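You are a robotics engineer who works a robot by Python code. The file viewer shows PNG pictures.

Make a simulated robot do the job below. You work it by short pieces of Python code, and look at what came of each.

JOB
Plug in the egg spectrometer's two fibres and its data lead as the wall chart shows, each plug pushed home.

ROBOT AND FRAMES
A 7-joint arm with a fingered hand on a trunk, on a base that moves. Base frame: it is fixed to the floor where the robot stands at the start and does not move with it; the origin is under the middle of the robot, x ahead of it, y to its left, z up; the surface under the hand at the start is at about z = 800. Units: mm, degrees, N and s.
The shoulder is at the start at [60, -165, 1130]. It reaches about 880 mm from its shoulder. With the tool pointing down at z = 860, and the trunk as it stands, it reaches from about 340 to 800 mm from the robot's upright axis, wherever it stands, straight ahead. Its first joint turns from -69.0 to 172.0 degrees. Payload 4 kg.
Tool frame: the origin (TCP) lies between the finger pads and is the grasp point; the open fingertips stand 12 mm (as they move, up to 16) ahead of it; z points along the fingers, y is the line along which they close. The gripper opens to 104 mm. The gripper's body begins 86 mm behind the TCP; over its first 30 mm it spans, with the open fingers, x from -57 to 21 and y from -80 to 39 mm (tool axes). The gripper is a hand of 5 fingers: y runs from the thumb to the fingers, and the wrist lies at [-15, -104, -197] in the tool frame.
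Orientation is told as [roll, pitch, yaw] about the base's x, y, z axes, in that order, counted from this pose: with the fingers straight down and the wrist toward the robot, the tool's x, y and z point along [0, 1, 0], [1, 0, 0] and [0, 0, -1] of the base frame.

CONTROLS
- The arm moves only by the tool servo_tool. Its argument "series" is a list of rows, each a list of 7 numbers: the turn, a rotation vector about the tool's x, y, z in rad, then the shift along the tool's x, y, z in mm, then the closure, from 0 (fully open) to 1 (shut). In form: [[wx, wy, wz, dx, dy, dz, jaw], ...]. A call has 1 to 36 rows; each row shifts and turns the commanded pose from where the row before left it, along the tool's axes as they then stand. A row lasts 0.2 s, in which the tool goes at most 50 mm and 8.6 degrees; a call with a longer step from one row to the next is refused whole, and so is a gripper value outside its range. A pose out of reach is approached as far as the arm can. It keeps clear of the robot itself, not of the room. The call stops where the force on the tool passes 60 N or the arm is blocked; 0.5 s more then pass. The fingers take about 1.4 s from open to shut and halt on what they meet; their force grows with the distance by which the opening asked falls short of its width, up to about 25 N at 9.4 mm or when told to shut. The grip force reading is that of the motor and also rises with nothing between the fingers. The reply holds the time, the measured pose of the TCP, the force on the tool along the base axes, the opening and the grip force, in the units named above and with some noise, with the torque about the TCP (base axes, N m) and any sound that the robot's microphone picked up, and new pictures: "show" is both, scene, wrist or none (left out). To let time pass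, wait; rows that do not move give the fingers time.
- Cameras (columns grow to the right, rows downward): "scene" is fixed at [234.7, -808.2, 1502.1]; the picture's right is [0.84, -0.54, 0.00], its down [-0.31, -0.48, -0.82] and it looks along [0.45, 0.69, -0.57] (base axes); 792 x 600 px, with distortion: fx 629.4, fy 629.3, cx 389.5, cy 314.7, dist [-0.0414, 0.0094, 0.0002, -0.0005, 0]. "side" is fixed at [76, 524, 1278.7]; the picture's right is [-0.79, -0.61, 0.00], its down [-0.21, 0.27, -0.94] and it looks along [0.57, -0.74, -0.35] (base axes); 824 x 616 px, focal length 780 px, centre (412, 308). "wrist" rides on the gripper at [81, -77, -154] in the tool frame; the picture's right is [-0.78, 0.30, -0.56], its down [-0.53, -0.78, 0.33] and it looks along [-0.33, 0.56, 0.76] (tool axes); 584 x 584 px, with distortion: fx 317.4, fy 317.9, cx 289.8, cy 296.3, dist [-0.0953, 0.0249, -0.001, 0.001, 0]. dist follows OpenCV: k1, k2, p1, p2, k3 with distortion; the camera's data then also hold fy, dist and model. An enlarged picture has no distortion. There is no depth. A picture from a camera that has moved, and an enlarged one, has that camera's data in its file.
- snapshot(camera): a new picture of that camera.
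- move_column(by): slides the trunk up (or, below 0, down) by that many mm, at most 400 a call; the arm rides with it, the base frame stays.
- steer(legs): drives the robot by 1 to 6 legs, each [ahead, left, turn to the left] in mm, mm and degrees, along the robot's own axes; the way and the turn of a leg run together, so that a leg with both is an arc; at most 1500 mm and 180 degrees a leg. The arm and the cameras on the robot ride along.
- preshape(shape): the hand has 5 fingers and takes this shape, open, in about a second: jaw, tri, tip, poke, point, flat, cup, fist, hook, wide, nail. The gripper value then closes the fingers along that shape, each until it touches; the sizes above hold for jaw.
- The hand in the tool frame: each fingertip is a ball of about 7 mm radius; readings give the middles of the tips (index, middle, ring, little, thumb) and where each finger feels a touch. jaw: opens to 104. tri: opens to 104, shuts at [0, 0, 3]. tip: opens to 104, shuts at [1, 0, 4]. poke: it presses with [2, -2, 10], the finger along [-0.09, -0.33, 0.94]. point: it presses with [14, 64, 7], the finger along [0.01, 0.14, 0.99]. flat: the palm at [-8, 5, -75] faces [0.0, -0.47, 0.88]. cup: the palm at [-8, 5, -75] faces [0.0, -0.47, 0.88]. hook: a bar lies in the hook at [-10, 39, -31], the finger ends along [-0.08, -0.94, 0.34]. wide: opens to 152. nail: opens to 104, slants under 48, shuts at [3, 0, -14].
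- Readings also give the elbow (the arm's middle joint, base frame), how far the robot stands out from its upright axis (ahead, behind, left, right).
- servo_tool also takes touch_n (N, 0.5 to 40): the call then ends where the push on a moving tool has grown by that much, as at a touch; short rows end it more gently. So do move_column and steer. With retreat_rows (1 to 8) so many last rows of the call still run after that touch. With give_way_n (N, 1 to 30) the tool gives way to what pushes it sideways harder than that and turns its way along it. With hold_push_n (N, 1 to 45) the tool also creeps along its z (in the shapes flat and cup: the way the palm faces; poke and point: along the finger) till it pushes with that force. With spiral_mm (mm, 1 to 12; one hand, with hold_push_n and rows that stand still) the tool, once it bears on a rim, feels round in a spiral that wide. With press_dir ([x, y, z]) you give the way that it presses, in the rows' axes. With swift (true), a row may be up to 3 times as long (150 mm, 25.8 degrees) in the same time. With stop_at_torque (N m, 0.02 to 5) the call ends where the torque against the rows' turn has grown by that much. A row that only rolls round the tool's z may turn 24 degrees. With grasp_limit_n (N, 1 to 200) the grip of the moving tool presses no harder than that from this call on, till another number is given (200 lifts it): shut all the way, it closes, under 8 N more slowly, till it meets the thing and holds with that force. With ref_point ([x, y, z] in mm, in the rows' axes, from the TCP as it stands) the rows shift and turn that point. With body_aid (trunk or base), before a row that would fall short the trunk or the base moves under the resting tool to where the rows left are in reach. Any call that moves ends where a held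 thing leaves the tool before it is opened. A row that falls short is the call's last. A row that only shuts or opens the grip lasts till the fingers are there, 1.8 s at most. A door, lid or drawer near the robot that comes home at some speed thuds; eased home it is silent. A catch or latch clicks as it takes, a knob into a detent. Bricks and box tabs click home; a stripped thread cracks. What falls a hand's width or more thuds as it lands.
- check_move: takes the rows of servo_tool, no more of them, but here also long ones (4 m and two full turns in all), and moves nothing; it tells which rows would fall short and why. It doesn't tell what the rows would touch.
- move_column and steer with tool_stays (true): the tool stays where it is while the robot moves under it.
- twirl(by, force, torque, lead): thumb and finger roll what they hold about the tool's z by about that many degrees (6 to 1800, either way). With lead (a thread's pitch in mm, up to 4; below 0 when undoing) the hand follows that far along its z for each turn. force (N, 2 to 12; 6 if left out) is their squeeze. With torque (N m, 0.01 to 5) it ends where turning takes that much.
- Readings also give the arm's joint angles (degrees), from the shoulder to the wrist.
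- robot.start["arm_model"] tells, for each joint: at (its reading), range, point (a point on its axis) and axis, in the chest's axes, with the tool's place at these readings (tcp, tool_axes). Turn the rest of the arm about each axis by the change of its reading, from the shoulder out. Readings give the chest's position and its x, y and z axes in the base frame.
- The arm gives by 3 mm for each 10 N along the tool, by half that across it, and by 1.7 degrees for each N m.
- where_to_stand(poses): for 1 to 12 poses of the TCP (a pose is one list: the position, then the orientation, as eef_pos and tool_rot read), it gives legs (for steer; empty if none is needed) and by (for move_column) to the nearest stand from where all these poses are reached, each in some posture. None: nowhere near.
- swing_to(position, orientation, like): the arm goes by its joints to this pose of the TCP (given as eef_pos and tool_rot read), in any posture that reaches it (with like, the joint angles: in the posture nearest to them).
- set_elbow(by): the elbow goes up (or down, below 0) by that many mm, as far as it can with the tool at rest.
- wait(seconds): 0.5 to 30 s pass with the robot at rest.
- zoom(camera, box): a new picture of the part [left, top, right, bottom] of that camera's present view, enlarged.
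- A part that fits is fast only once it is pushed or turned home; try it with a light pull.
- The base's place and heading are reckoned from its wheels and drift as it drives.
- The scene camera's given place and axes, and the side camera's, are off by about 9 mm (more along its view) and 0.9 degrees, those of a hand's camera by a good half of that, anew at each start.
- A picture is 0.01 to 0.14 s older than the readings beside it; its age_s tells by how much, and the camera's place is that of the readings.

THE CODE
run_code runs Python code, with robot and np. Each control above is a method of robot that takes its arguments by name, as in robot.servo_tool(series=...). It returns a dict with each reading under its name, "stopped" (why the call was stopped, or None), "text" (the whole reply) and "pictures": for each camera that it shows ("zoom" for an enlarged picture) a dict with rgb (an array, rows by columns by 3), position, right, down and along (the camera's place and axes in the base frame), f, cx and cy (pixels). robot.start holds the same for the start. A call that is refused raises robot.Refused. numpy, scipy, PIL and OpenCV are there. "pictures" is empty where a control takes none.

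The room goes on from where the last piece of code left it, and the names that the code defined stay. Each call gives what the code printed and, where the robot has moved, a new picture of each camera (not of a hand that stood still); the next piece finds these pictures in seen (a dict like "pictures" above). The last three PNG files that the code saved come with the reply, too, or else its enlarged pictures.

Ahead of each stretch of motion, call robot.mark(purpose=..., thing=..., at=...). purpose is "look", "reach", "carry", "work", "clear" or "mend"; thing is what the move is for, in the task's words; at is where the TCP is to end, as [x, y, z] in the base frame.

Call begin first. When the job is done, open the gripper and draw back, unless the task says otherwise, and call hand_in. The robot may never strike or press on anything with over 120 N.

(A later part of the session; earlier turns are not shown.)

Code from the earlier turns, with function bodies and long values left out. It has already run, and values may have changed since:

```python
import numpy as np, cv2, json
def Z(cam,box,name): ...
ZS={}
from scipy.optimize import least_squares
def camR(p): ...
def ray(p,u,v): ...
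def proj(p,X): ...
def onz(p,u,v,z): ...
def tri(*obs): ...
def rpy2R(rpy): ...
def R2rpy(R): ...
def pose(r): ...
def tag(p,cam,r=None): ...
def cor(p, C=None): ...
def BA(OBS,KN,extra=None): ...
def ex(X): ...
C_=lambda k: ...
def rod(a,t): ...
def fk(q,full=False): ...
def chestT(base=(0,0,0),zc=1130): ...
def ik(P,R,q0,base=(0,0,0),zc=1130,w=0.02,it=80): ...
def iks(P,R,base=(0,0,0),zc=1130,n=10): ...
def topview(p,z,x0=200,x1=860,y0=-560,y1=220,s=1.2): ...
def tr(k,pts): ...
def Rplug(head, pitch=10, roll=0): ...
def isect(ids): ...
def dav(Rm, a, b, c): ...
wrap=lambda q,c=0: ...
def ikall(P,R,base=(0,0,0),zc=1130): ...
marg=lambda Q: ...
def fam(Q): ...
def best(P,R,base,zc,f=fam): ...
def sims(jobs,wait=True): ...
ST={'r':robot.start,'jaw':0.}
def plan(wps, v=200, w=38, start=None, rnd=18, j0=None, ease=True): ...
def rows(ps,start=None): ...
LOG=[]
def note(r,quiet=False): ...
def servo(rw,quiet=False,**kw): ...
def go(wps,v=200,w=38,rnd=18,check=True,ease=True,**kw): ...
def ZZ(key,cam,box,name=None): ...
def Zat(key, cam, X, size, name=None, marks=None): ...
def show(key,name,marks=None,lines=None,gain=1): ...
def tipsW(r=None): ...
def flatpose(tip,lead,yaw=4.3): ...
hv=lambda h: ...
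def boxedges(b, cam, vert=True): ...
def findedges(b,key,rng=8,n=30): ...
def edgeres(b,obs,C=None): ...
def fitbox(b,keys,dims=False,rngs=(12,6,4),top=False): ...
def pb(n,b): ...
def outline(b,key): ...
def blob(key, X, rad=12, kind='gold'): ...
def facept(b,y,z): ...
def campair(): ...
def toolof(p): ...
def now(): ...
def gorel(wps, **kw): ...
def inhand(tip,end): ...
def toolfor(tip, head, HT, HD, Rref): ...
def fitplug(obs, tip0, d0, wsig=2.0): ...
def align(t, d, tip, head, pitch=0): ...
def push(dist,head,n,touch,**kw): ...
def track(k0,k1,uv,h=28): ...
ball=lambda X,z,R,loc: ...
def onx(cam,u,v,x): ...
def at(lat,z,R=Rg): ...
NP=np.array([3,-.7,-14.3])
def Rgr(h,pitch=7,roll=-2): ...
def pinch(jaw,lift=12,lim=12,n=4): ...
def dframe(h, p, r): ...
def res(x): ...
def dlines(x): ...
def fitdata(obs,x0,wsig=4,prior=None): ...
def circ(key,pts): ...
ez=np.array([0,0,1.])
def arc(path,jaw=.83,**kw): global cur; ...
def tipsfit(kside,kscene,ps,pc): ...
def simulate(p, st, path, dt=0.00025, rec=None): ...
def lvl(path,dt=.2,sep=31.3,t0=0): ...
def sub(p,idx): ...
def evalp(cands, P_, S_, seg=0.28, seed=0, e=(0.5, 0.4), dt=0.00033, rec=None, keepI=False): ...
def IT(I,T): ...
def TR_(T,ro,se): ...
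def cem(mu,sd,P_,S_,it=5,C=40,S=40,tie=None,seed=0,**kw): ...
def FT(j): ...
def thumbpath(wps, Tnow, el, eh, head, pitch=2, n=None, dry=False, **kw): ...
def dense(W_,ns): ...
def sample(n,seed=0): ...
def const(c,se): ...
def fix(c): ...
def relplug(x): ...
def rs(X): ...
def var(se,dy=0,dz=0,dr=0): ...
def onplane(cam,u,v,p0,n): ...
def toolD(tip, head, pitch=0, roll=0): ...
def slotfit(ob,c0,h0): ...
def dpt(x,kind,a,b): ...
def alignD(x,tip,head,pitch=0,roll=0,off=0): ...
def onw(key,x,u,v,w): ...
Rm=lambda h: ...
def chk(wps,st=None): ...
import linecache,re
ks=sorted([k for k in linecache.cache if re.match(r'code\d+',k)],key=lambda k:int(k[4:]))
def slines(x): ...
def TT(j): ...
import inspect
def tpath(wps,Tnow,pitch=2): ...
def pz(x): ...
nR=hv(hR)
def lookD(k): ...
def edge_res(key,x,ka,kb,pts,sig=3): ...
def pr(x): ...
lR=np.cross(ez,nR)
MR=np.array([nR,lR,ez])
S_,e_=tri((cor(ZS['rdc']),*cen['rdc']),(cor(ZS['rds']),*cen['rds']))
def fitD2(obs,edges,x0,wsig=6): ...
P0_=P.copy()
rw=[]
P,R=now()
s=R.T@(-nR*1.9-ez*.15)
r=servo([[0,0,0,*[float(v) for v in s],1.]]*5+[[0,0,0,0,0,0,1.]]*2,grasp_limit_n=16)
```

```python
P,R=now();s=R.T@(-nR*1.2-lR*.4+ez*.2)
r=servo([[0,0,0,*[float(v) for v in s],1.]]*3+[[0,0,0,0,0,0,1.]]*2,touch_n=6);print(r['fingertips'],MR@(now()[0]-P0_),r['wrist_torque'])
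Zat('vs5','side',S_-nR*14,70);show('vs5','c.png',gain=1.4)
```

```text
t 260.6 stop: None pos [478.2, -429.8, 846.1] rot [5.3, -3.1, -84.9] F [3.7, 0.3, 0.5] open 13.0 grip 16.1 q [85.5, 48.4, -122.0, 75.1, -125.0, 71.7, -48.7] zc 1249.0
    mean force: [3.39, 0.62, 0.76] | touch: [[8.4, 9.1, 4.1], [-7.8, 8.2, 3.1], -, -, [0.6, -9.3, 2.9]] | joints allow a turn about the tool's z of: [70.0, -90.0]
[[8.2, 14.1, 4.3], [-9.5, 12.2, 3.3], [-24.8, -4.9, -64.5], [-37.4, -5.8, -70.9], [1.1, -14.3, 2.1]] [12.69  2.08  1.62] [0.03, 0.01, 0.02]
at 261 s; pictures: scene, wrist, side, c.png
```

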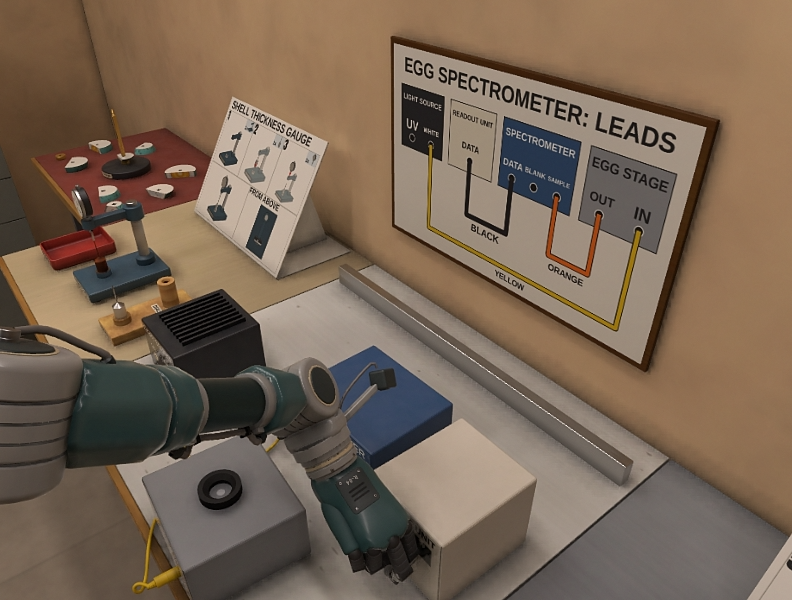

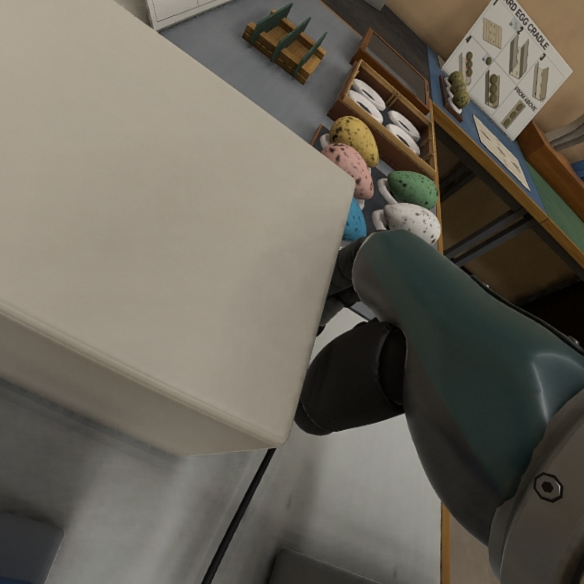

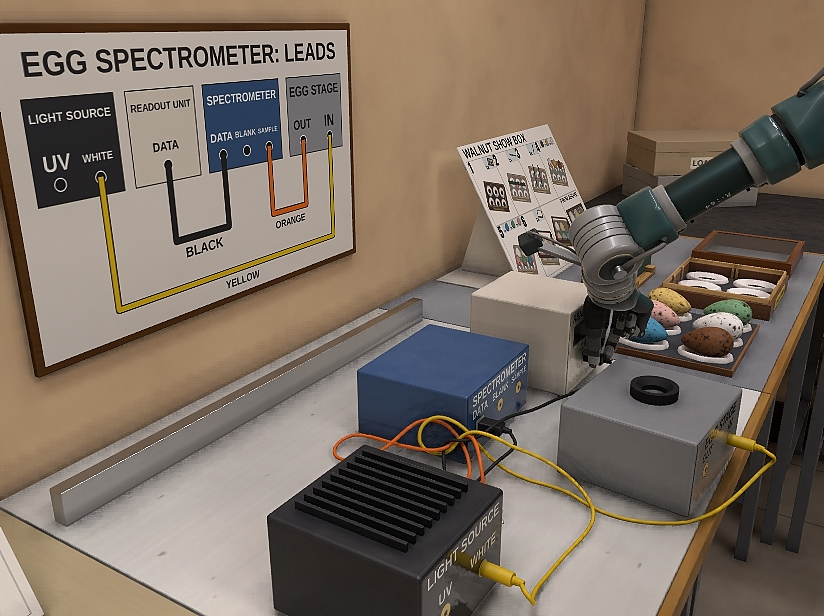

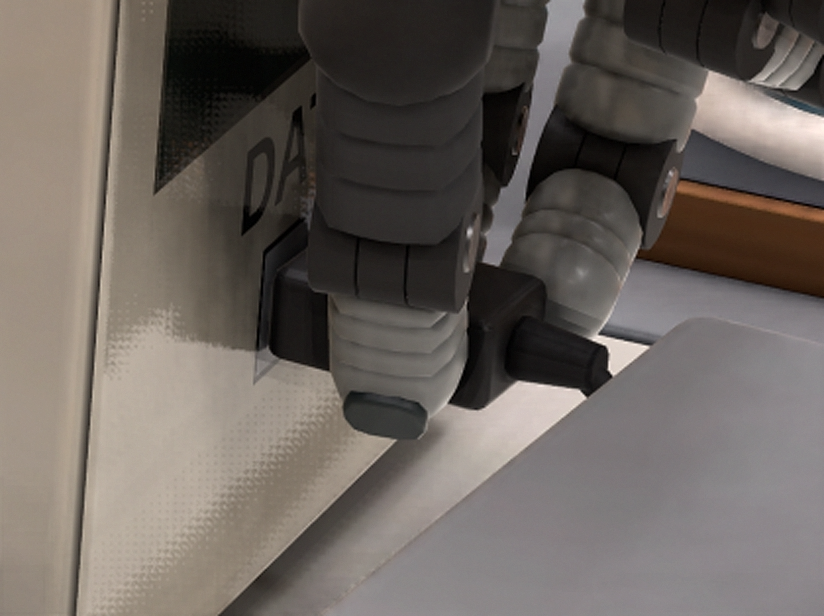

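```python
c=cor(ZS['q1'])
print('OB',onz(c,65,381,806),onz(c,268,320,806),'OA',onz(c,168,277,806),onz(c,347,262,806))
P,R=now()
robot.mark(purpose='clear',thing='black data plug',at=[465.,-430.,900.])
s=R.T@(nR*.7)
r=servo([[0,0,0,*[float(v) for v in s],.88],[0,0,0,*[float(v) for v in s],.8],[0,0,0,0,0,0,.72],[0,0,0,0,0,0,.72]],grasp_limit_n=3)
P,R=now()
robot.mark(purpose='reach',thing='orange fibre plug',at=[445.,-100.,925.])
r=gorel([(P+[-4,0,22],R,.72),([460,-415,905],Rgr(355,4,-2),.72),([452,-300,935],Rgr(315,4,-1),.72),([445,-105,925],Rgr(255,5,-1),.72)],v=150,w=40,rnd=12,check=True)
Zat('oc1','scene',[480,-90,810],120);show('oc1','a.png',gain=1.2);Zat('os1','side',[500,-110,830],190);show('os1','b.png',gain=1.5)
Zat('rd1','scene',S_-nR*15,80,'c.png')
```

```text
OB [417.36 -77.25 806.  ] [465.94 -84.86 806.  ] OA [451.68 -57.42 806.  ] [490.37 -76.82 806.  ]
t 262.5 stop: None pos [478.6, -431.7, 846.3] rot [5.2, -3.2, -85.1] F [0.5, -0.5, -0.3] open 28.5 grip 0.0 q [85.3, 48.2, -122.0, 74.6, -124.8, 71.8, -48.9] zc 1248.4
    mean force: [-0.18, 0.13, -0.19] | joints allow a turn about the tool's z of: [70.0, -90.0]
t 266.3 stop: None pos [442.5, -106.7, 926.4] rot [5.1, -1.0, 164.8] F [0.0, 0.0, -0.1] open 29.1 grip 0.0 q [83.3, 16.2, -104.1, 47.6, -60.0, 103.7, 47.3] zc 1253.2
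    joints allow a turn about the tool's z of: [110.0, -230.0]
at 266 s; pictures: scene, wrist, side, a.png, b.png, c.png
```

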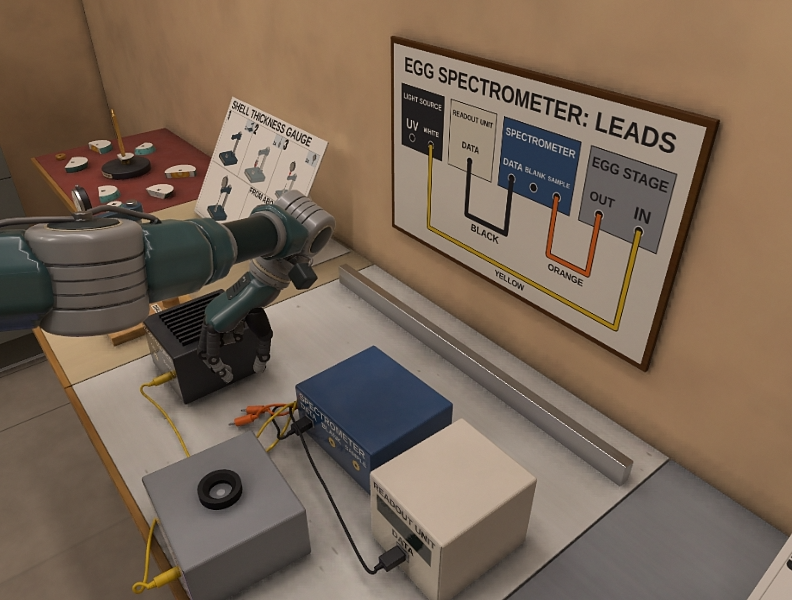

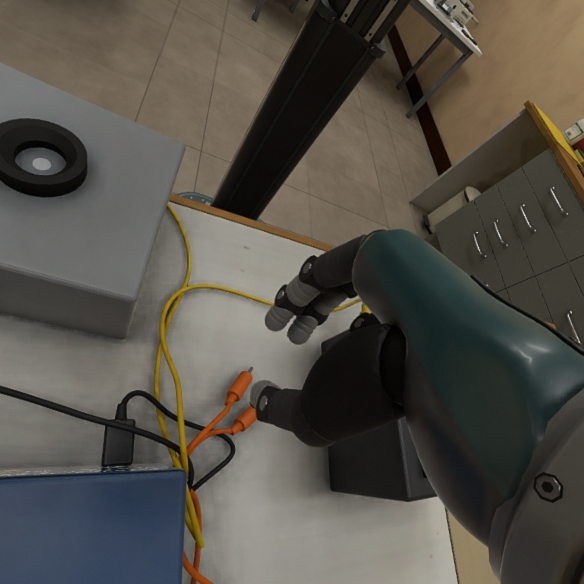

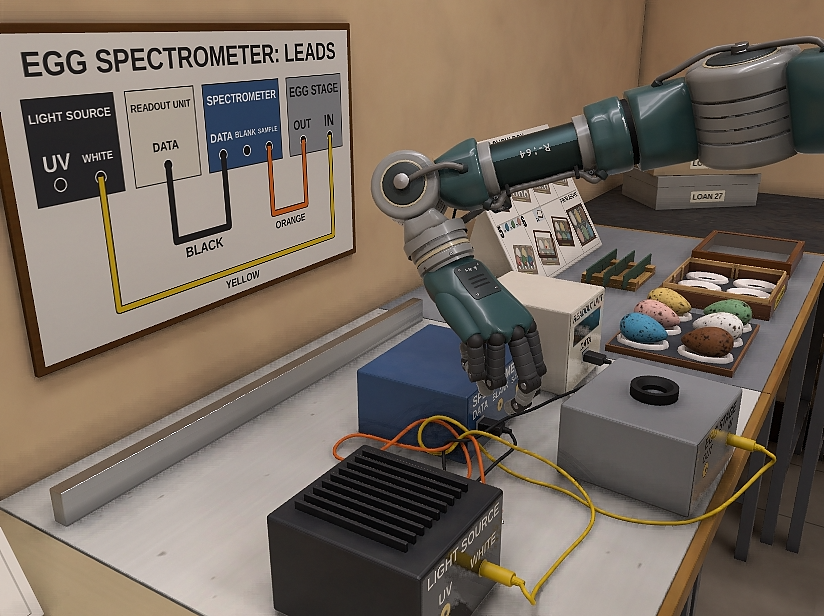

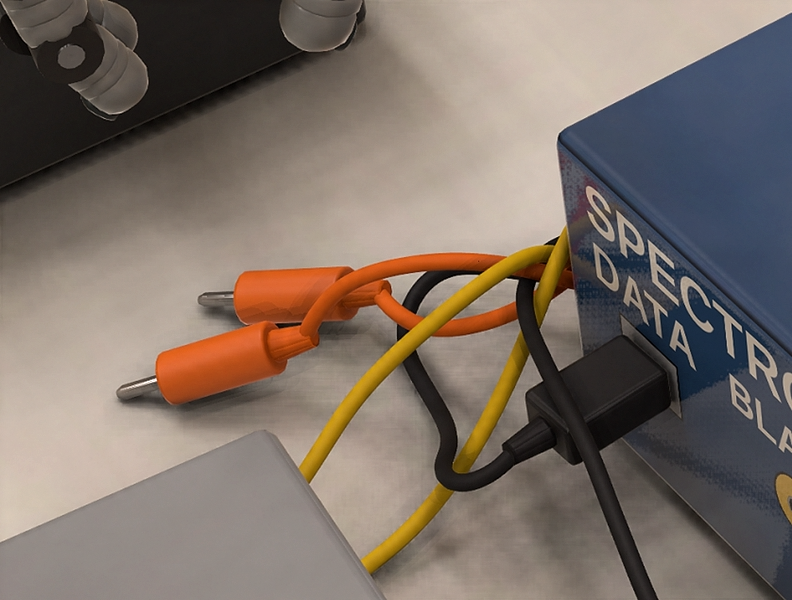

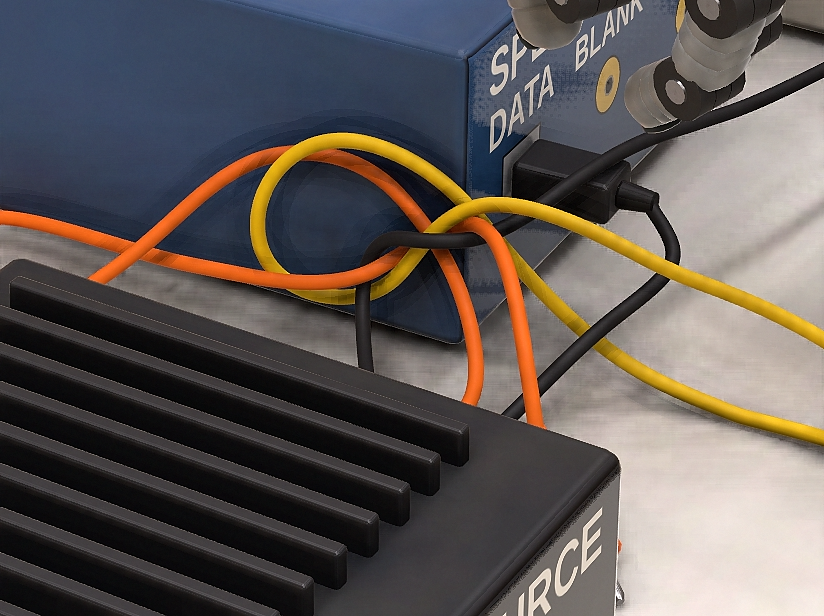

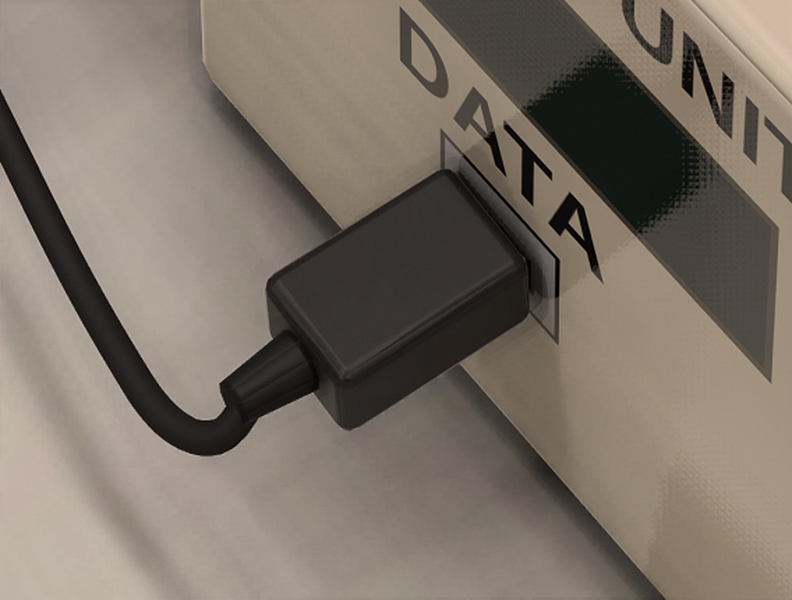

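```python
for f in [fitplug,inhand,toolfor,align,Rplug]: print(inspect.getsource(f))
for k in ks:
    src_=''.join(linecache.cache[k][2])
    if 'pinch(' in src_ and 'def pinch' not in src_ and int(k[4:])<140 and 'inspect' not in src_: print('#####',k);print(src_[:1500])
Zat('ow1','wrist',[475,-100,815],150);show('ow1','a.png',gain=1.4)
Zat('oc2','scene',[455,-75,808],62);show('oc2','b.png',gain=1.2)
```

```text
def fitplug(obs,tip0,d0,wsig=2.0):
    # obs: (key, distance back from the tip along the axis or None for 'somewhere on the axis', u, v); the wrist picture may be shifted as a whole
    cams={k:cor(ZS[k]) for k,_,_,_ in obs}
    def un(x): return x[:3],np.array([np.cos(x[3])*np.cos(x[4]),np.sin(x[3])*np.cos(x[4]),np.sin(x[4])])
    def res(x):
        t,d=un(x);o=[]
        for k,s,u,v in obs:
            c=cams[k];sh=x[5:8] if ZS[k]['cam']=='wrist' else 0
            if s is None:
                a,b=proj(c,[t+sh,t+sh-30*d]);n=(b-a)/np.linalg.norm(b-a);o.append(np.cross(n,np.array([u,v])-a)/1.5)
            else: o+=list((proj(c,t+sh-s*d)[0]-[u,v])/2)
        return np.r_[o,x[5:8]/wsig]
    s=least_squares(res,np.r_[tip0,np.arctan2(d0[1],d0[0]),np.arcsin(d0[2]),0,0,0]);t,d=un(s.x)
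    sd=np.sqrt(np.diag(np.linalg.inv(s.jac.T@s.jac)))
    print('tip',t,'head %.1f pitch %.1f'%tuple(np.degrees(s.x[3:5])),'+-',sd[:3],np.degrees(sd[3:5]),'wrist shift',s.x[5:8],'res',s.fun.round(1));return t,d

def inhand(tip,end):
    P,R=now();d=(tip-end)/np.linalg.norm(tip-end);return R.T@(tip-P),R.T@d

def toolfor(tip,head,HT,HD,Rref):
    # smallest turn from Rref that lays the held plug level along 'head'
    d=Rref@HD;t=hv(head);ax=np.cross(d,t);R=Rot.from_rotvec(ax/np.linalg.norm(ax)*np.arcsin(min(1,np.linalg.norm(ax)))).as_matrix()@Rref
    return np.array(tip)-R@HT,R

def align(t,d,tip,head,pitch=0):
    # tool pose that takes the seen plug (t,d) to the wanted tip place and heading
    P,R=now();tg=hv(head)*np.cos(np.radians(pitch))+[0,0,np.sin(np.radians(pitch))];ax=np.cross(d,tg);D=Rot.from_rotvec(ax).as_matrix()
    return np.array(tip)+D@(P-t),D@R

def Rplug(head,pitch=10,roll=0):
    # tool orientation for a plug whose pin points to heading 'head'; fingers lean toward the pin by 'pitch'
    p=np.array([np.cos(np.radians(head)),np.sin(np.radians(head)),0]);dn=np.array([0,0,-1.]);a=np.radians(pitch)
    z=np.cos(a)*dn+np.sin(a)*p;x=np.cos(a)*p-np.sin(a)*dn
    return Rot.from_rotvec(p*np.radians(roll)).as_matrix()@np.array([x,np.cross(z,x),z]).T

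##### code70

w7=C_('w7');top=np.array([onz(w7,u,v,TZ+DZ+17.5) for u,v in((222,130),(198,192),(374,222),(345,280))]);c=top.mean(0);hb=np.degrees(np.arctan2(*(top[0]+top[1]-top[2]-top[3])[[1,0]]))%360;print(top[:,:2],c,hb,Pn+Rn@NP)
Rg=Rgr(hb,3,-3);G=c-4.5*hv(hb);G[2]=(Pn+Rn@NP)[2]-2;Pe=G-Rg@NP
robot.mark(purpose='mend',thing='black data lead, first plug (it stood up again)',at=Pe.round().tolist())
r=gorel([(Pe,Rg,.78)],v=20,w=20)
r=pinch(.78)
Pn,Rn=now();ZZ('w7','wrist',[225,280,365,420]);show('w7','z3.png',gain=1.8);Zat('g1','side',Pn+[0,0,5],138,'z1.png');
at 266 s; pictures: a.png, b.png
```

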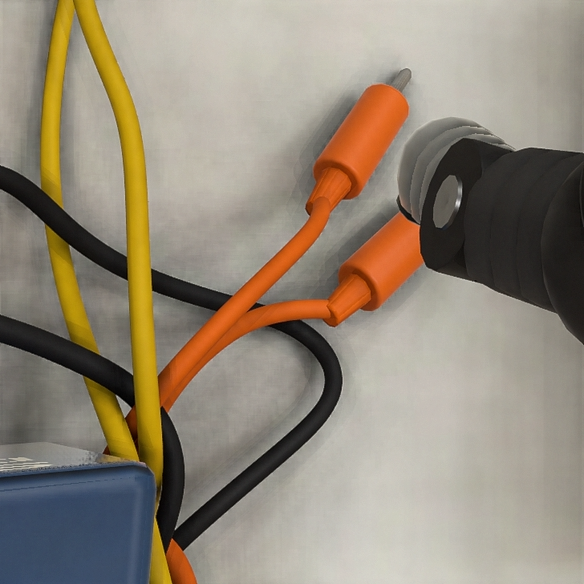

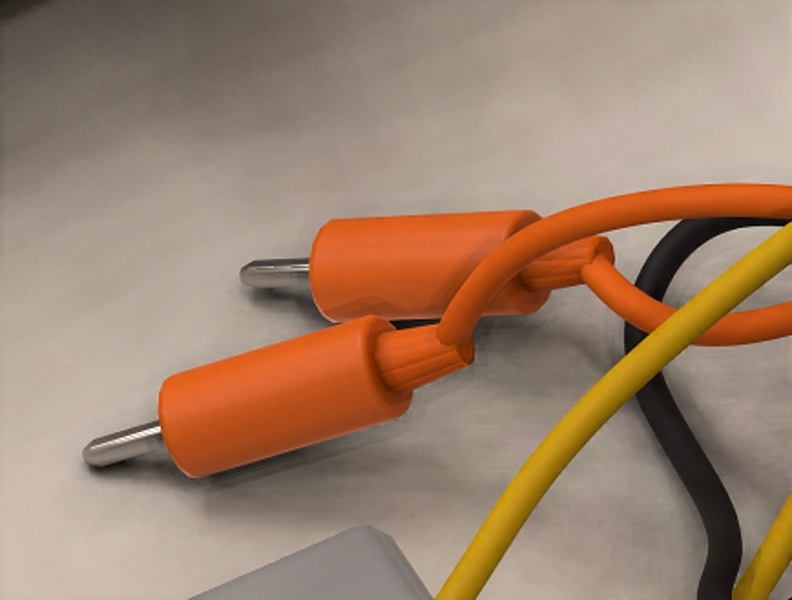

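```python
tB,dB=fitplug([('oc2',0,83,457),('oc2',52.5,462,350),('oc2',43.5,393,365),('oc2',None,177,428),('ow1',0,409,69),('ow1',52.5,318,208),('ow1',43.5,336,180),('ow1',None,386,102)],[417,-77,806],hv(171),wsig=3)
tA,dA=fitplug([('oc2',0,240,273),('oc2',52.5,606,258),('oc2',43.5,535,261),('oc2',None,322,272),('ow1',52.5,333,315),('ow1',43.5,360,287),('ow1',None,410,240)],[449,-57,806],hv(150),wsig=3)
c=cor(ZS['oc2'])
print('on 806:',onz(c,83,457,806),onz(c,462,350,806),onz(c,240,273,806),onz(c,606,258,806))
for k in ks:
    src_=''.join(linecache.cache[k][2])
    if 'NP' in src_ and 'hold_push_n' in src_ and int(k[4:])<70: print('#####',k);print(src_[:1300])
```

```text
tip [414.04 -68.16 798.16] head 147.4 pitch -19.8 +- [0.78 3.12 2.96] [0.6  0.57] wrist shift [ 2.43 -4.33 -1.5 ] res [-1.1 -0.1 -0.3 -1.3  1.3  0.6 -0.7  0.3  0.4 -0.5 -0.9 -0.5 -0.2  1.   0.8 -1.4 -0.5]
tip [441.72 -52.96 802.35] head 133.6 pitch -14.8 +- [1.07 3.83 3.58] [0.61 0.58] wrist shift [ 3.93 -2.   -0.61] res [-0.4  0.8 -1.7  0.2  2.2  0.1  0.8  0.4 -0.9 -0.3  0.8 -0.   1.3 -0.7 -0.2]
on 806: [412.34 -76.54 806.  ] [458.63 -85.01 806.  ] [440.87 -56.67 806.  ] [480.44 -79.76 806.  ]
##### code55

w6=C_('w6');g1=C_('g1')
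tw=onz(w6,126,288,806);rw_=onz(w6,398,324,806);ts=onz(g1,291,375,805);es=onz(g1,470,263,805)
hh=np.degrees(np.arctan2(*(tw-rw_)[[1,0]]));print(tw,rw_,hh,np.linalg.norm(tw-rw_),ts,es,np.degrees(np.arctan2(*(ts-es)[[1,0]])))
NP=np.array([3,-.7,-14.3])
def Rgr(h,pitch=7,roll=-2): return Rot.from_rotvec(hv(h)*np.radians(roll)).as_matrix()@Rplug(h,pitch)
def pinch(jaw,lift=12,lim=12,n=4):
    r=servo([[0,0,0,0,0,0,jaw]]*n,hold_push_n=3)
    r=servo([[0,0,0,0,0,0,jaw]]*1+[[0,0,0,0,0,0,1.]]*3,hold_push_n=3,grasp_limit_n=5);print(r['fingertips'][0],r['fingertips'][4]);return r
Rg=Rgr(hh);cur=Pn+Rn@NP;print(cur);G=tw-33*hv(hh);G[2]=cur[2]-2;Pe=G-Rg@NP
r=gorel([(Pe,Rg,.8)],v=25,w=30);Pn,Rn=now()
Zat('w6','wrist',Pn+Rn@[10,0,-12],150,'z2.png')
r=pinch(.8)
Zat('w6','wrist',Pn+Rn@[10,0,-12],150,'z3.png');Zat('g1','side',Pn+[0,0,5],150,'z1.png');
at 266 s; pictures: none, as the robot has not moved
```

```python
def fitplug2(obs,tip0,d0,wsig=3.,prior=None):
    cams={k:cor(ZS[k]) for k,_,_,_ in obs}
    def un(x): return x[:3],np.array([np.cos(x[3])*np.cos(x[4]),np.sin(x[3])*np.cos(x[4]),np.sin(x[4])])
    def res(x):
        t,d=un(x);o=[]
        for k,s,u,v in obs:
            c=cams[k];sh=x[5:8] if ZS[k]['cam']=='wrist' else 0
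            if s is None:
                a,b=proj(c,[t+sh,t+sh-30*d]);n=(b-a)/np.linalg.norm(b-a);q=np.array([u,v])-a;o.append((n[0]*q[1]-n[1]*q[0])/1.5)
            else: o+=list((proj(c,t+sh-s*d)[0]-[u,v])/2)
        return np.r_[o,x[5:8]/wsig,prior(t,d) if prior else []]
    s=least_squares(res,np.r_[tip0,np.arctan2(d0[1],d0[0]),np.arcsin(d0[2]),0,0,0]);t,d=un(s.x)
    sd=np.sqrt(np.diag(np.linalg.inv(s.jac.T@s.jac)))
    print('tip',t,'head %.1f pitch %.1f'%tuple(np.degrees(s.x[3:5])),'+-',sd[:3],np.degrees(sd[3:5]),'wrist shift',s.x[5:8],'res',s.fun.round(1));return t,d,s.x[5:8]
def ontab(t,d): return [(min((t-14*d)[2]-7*np.sqrt(1-d[2]**2),t[2]-1.8,(t-43.5*d)[2]-7)-799.)/.5]
tB,dB,shB=fitplug2([('oc2',0,83,457),('oc2',52.5,462,350),('oc2',43.5,393,365),('oc2',None,177,428),('ow1',0,409,69),('ow1',52.5,318,208),('ow1',43.5,336,180),('ow1',None,386,102)],tB,dB,4,ontab)
tA,dA,shA=fitplug2([('oc2',0,240,273),('oc2',52.5,606,258),('oc2',43.5,535,261),('oc2',None,322,272),('ow1',52.5,333,315),('ow1',43.5,360,287),('ow1',None,410,240)],tA,dA,4,ontab)
def plines(t,d):
    a=np.cross(d,ez);a/=np.linalg.norm(a);b=np.cross(a,d);th=np.linspace(0,2*np.pi,25)
    return [np.array([t-s*d+r_*(a*np.cos(q)+b*np.sin(q)) for q in th]) for s,r_ in [(2,2),(14,7),(43.5,7),(52.5,3)]]+[np.array([t,t-52.5*d])]
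show('oc2','b.png',lines=plines(tB,dB)+plines(tA,dA),gain=1.2);show('ow1','a.png',lines=[l+shB for l in plines(tB,dB)+plines(tA,dA)],gain=1.3);show('os1','c.png',lines=plines(tB,dB)+plines(tA,dA),gain=1.3)
hB=np.degrees(np.arctan2(dB[1],dB[0]));MB=np.array([hv(hB),np.cross(-ez,hv(hB)),ez])
for s in (0,14,29,43.5,52.5): print(s,'OA rel OB tip (a,right,z)',(MB@(tA-s*dA-tB)).round(1)+[0,0,tB[2]-799],' OB',(MB@(-s*dB)).round(1)+[0,0,tB[2]-799])
```

```text
tip [413.39 -70.86 800.73] head 147.1 pitch -20.0 +- [0.24 0.58 0.5 ] [0.51 0.49] wrist shift [ 3.75 -2.5  -1.6 ] res [-1.2 -0.  -0.3 -1.5  1.3  0.5 -0.7  0.6  0.3 -0.8 -0.9 -0.7 -0.2  1.1  0.9 -0.6 -0.4 -0.1]
tip [441.76 -52.8  802.21] head 133.6 pitch -14.8 +- [0.28 0.56 0.5 ] [0.52 0.5 ] wrist shift [ 3.92 -2.23 -0.31] res [-0.4  0.8 -1.7  0.2  2.2  0.1  0.8  0.4 -0.9 -0.3  0.8 -0.   1.  -0.6 -0.1  0. ]
0 OA rel OB tip (a,right,z) [-14.    30.6    3.23]  OB [0.   0.   1.73]
14 OA rel OB tip (a,right,z) [-27.2   27.4    6.73]  OB [-13.2    0.     6.53]
29 OA rel OB tip (a,right,z) [-41.3   24.    10.63]  OB [-27.2    0.    11.63]
43.5 OA rel OB tip (a,right,z) [-54.9   20.7   14.33]  OB [-40.9    0.    16.63]
52.5 OA rel OB tip (a,right,z) [-63.4   18.7   16.63]  OB [-49.3    0.    19.73]
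at 266 s; pictures: b.png, a.png, c.png
```

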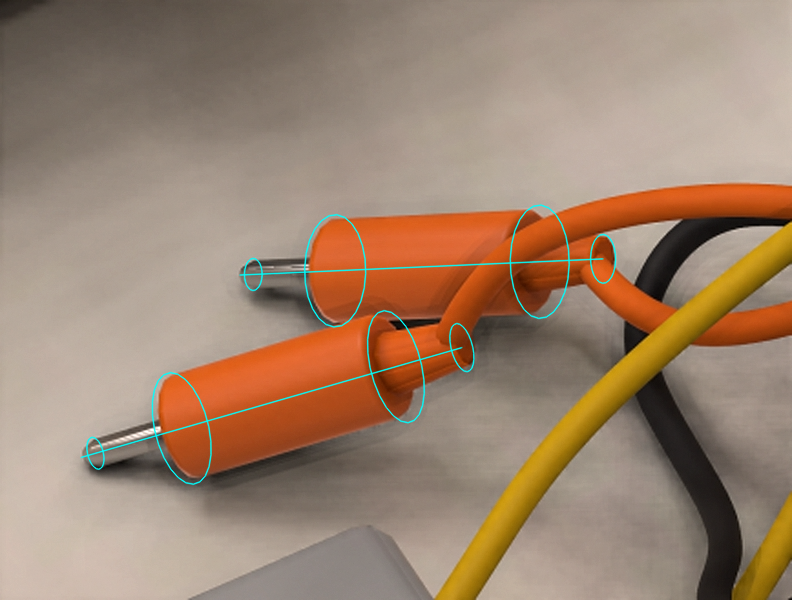

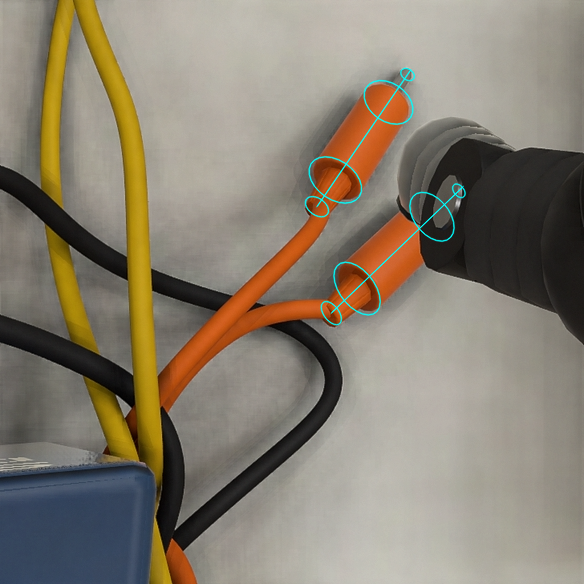

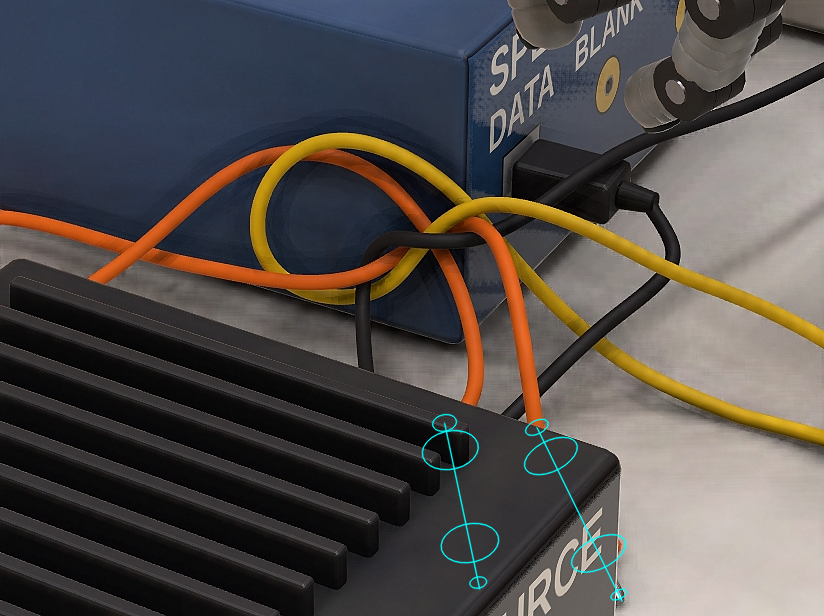

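```python
for l in LOG:
    if l.get('shape')=='nail' and l['time']<80: print(l['time'],l['opening'],l['fingertips'][0],l['fingertips'][4],l['eef_pos'],l['tool_rot'])
G=tB-33*dB+[0,0,1.3];print(G)
for h in (147,152,158):
    Rg=Rgr(h,2,-2);Pe=G-Rg@NP
    print(h,chk([([442,-95,900],Rgr(215,3,-2)),([440,-90,870],Rgr(180,2,-2)),(Pe+[0,0,30],Rg),(Pe,Rg),(Pe+[-3,-5,-6],Rg)]))
```

```text
33.5 93.4 [0.2, 53.2, 3.9] [0.1, -55.3, 1.8] [699.9, 2.4, 834.4] [5.8, -0.3, -3.7]
35.7 32.3 [1.9, 20.5, -13.7] [1.5, -24.5, -15.1] [703.5, 2.9, 825.9] [4.1, -0.1, -5.3]
37.4 18.2 [2.8, 16.8, -12.9] [3.0, -17.5, -15.3] [699.1, 2.7, 805.7] [4.8, -2.4, -0.8]
38.2 18.3 [2.8, 16.8, -12.9] [3.0, -17.5, -15.3] [699.7, 2.7, 798.6] [4.8, -2.3, -0.7]
39.5 18.2 [2.8, 16.8, -12.9] [3.0, -17.5, -15.3] [699.7, 3.2, 793.0] [4.9, -2.4, -0.8]
41.3 8.6 [3.8, 10.3, -13.9] [2.2, -13.2, -15.7] [699.6, 4.2, 793.3] [4.8, -2.4, -0.8]
43.3 8.2 [4.7, 9.3, -12.7] [2.2, -13.2, -15.7] [699.7, 1.5, 831.3] [4.8, -2.4, -0.8]
48.1 6.9 [3.3, 10.4, -13.2] [2.2, -13.2, -15.7] [304.7, 39.2, 828.6] [1.7, -0.1, -86.7]
54.2 6.3 [3.3, 10.4, -13.2] [2.2, -13.2, -15.7] [329.3, 38.5, 828.5] [-2.8, -0.3, -89.9]
56.4 6.5 [3.3, 10.4, -13.2] [2.9, -12.5, -15.2] [340.8, 39.7, 828.5] [2.0, -0.2, -86.9]
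58.2 6.0 [3.3, 10.4, -13.2] [1.4, -11.8, -16.2] [346.6, 40.4, 829.2] [1.7, -0.3, -86.8]
59.7 6.2 [3.3, 10.4, -13.2] [1.4, -11.8, -16.2] [353.0, 40.3, 828.5] [1.7, -0.3, -86.7]
60.6 6.2 [3.3, 10.4, -13.2] [1.4, -11.8, -16.2] [353.0, 39.2, 828.1] [1.9, -0.3, -86.7]
62.8 6.2 [4.1, 8.5, -13.2] [4.3, -11.6, -16.2] [350.4, 40.9, 829.5] [2.1, -0.3, -86.5]
64.7 25.5 [2.7, 19.5, -13.3] [2.6, -20.8, -14.6] [350.1, 41.0, 829.2] [1.9, -0.3, -86.6]
68.4 51.3 [0.0, 32.2, -10.9] [0.2, -34.0, -11.1] [726.9, 7.8, 833.6] [6.5, -0.1, -11.4]
71.1 18.9 [3.9, 11.8, -18.3] [3.2, -11.2, -19.0] [713.2, 9.0, 799.5] [6.9, -1.7, -13.6]
72.9 21.6 [2.2, 18.2, -14.7] [3.4, -19.0, -14.5] [716.3, 6.3, 798.9] [6.9, -1.8, 6.9]
74.0 21.6 [2.2, 18.2, -14.7] [3.4, -19.0, -14.5] [716.9, 6.5, 794.1] [6.9, -1.8, 6.9]
75.9 8.0 [2.8, 10.2, -12.6] [3.3, -13.1, -16.2] [715.7, 7.5, 792.7] [6.9, -1.8, 6.9]
76.8 7.9 [4.3, 9.9, -14.3] [3.3, -13.2, -15.1] [715.8, 6.6, 803.9] [6.9, -1.8, 6.8]
79.2 5.2 [2.3, 9.2, -13.0] [3.3, -13.2, -15.1] [525.3, -56.1, 860.5] [4.2, 0.0, -24.7]
[439.43 -87.68 813.33]
147 every row is in reach
fingertips at the last pose, as now bent (base frame): [[442.0, -69.0, 790.0], [457.0, -77.0, 789.0], [456.0, -113.0, 847.0], [464.0, -121.0, 853.0], [425.0, -110.0, 789.0]]
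152 every row is in reach
fingertips at the last pose, as now bent (base frame): [[440.0, -68.0, 790.0], [456.0, -76.0, 789.0], [457.0, -112.0, 847.0], [467.0, -118.0, 853.0], [427.0, -111.0, 789.0]]
158 every row is in reach
fingertips at the last pose, as now bent (base frame): [[437.0, -68.0, 790.0], [454.0, -73.0, 789.0], [459.0, -109.0, 847.0], [469.0, -114.0, 853.0], [429.0, -112.0, 789.0]]
at 266 s; pictures: scene, wrist, side
```

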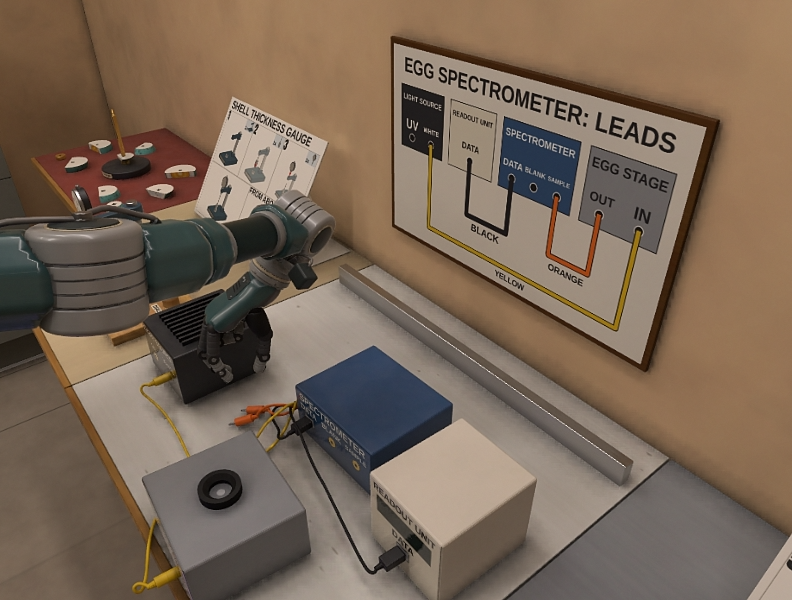

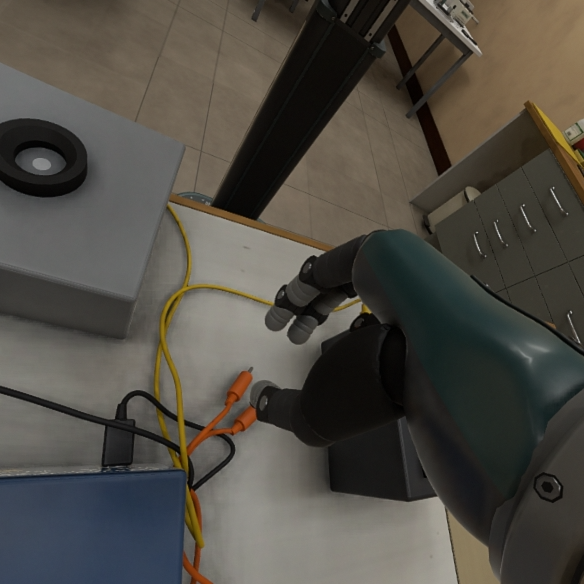

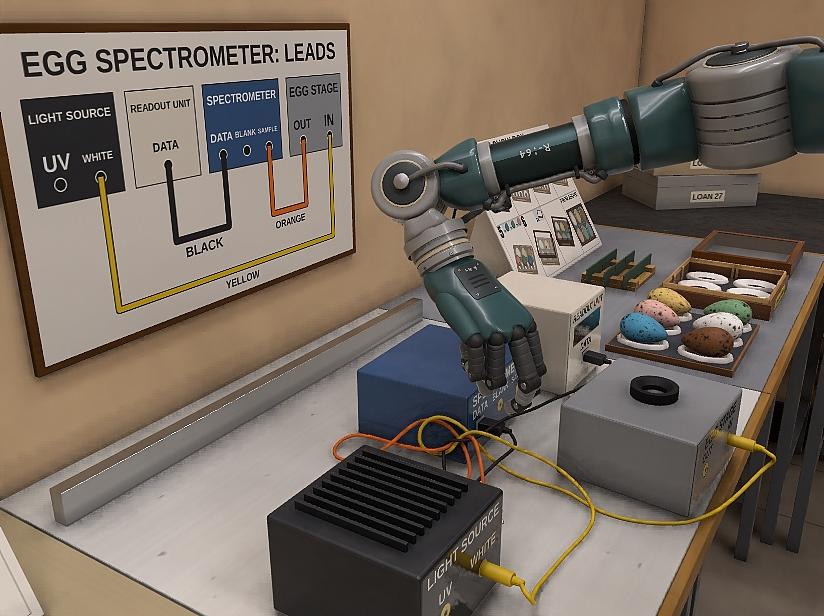

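```python
Rg=Rgr(148,2,-2);Pe=G-Rg@NP+[0,-1,0]
robot.mark(purpose='reach',thing='orange fibre plug (front one)',at=[float(c) for c in Pe])
note(robot.preshape(shape='nail'));ST['jaw']=0.
r=gorel([([442,-97,905],Rgr(220,3,-2),.62),([441,-91,868],Rgr(178,2,-2),.8),(Pe+[0,0,34],Rgr(152,2,-2),.81),(Pe+[0,0,20],Rg,.81)],v=80,w=40,rnd=8,check=True,extra=[[0,0,0,0,0,0,.81]]);print(r['fingertips'],now()[0])
Zat('ow2','wrist',G,140);show('ow2','a.png',gain=1.4,lines=plines(tB,dB)+plines(tA,dA))
Zat('oc3','scene',G+[0,0,8],80);show('oc3','b.png',gain=1.2)
Zat('os3','side',G+[0,0,15],120);show('os3','c.png',gain=1.3)
```

```text
t 267.2 stop: None pos [442.5, -106.3, 926.1] rot [5.1, -1.0, 164.9] F [-0.7, -0.3, 0.3] open 95.1 grip 0.1 q [83.3, 16.2, -104.1, 47.6, -60.0, 103.7, 47.2] zc 1253.2
t 271.2 stop: None pos [440.7, -86.6, 819.4] rot [2.2, -2.3, 58.3] F [0.1, -0.1, 0.0] open 19.4 grip 0.0 q [80.9, 40.4, -119.5, 86.1, -69.8, 17.2, 149.1] zc 1254.0
    joints allow a turn about the tool's z of: [0.0, -360.0]
[[2.9, 16.8, -12.9], [-9.1, -4.1, -47.0], [-24.9, -7.0, -56.0], [-37.0, -8.1, -62.4], [1.9, -17.6, -15.2]] [440.75 -86.68 820.09]
at 271 s; pictures: scene, wrist, side, a.png, b.png, c.png
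```

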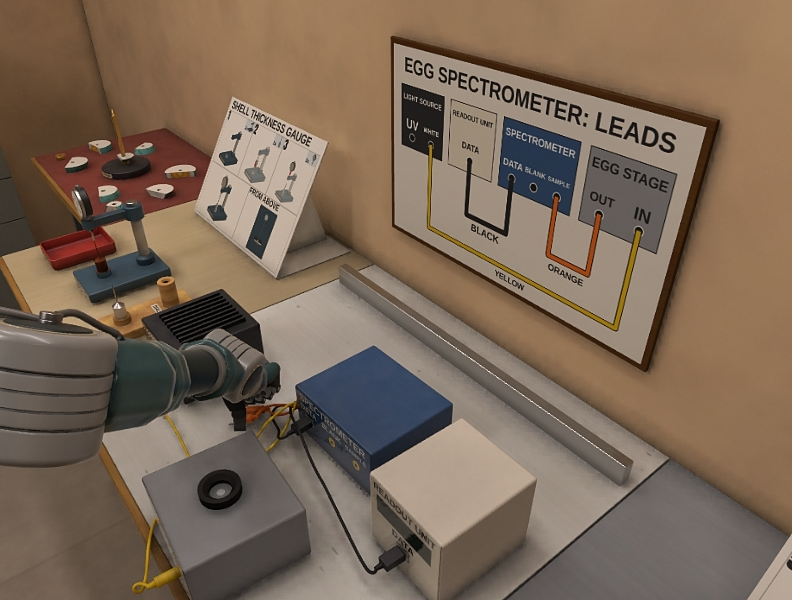

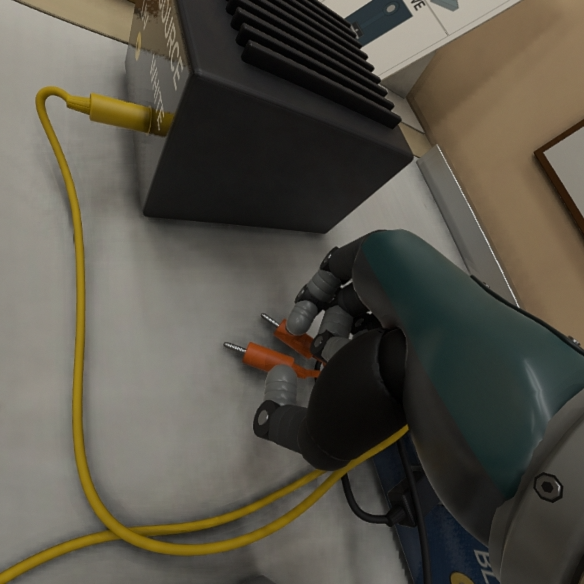

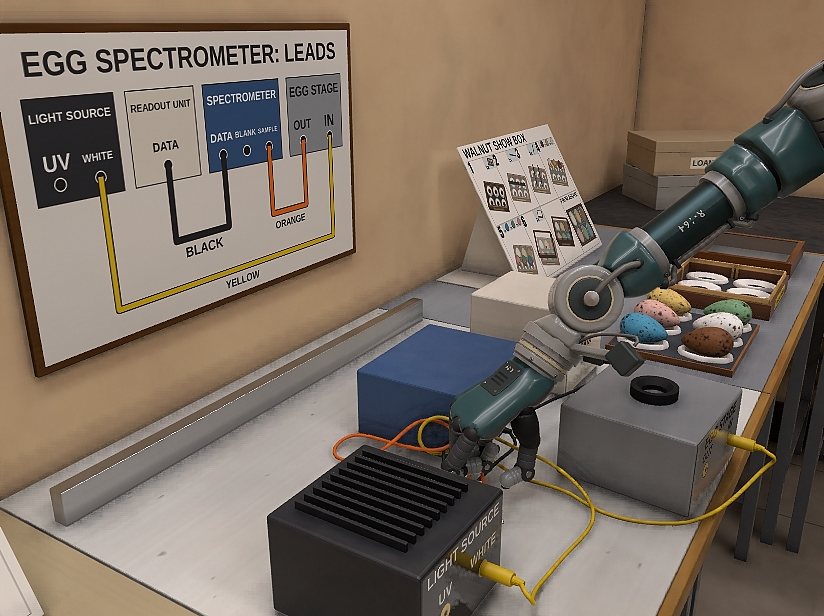

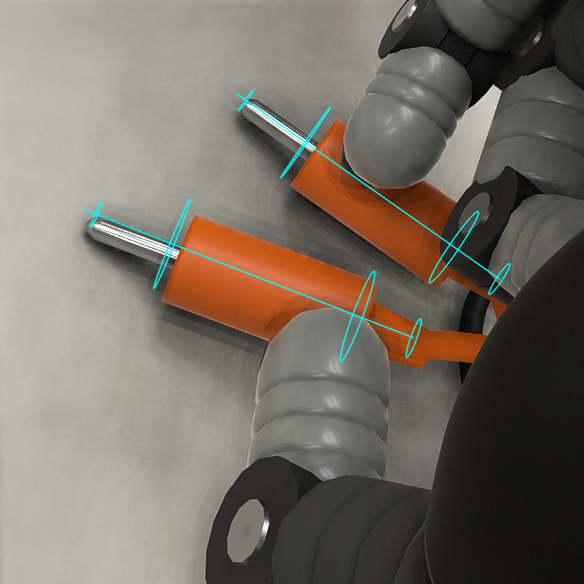

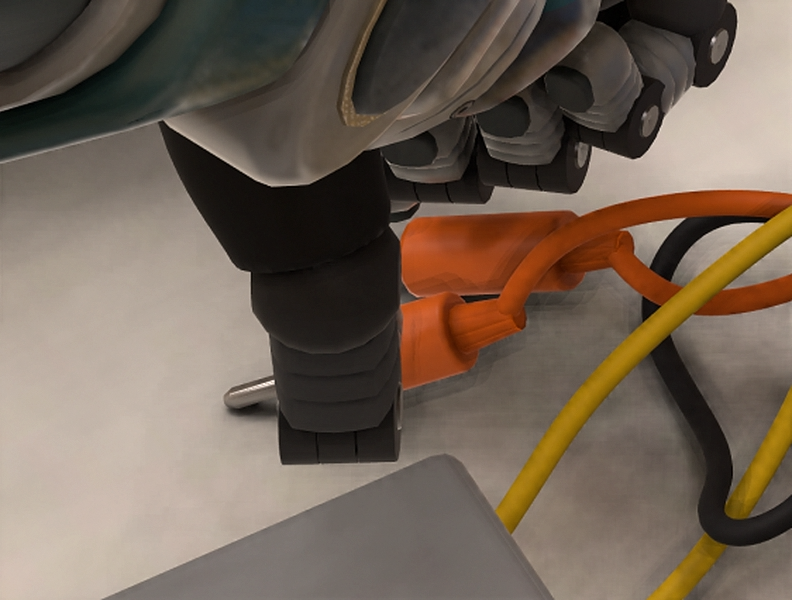

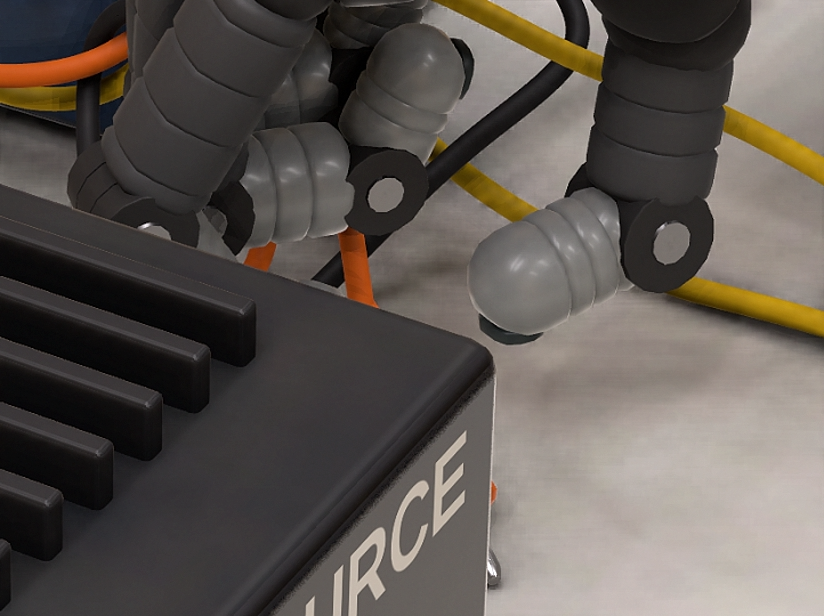

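```python
P,R=now();cw=cor(ZS['ow2']);cs_=cor(ZS['os3']);Th=P+R@[2.5,-17.6,-15.2]
def res(s):
    o=list(((proj(cw,np.array([tB,tB-52.5*dB,tB-14*dB,tA,tA-14*dA])+s)-[[83,224],[426,350],[178,258],[240,101],[313,154]])/3).ravel())
    o+=list((proj(cs_,Th-s)[0]-[521,281])/3);return np.r_[o,s/6]
s=least_squares(res,[0,0,0]);print(s.x,s.fun.round(1));shh=s.x
show('os3','c.png',marks=[Th,Th-shh],gain=1.3)
Gh=tB-33*dB+shh
print('pinch point in tool now',R.T@(Gh-P))
for pit,ro in ((-17,-10),(-17,-6),(-12,-10)):
    Rg=Rgr(148,pit,ro);Pe=Gh-Rg@[2.8,-.4,-14.7]
    print(pit,ro,Pe,chk([(Pe+[0,0,10],Rg),(Pe,Rg)]))
```

```text
[ 0.34 -2.27  1.32] [ 2.5 -0.9 -0.9  0.2  0.6 -0.7  1.1  0.7  0.2 -0.5 -3.3 -2.2  0.1 -0.4  0.2]
pinch point in tool now [-1.13 -3.59  6.54]
-17 -10 [447.11 -91.36 800.39] every row is in reach
fingertips at the last pose, as now bent (base frame): [[450.0, -76.0, 813.0], [437.0, -100.0, 845.0], [445.0, -111.0, 858.0], [451.0, -118.0, 867.0], [431.0, -106.0, 810.0]]
-17 -6 [446.63 -92.13 800.23] every row is in reach
fingertips at the last pose, as now bent (base frame): [[450.0, -76.0, 812.0], [438.0, -98.0, 846.0], [446.0, -108.0, 859.0], [454.0, -115.0, 868.0], [431.0, -106.0, 811.0]]
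-12 -10 [446.16 -90.65 799.84] every row is in reach
fingertips at the last pose, as now bent (base frame): [[450.0, -76.0, 813.0], [439.0, -101.0, 845.0], [448.0, -113.0, 857.0], [456.0, -120.0, 865.0], [432.0, -106.0, 810.0]]
at 271 s; pictures: scene, wrist, side, c.png
```

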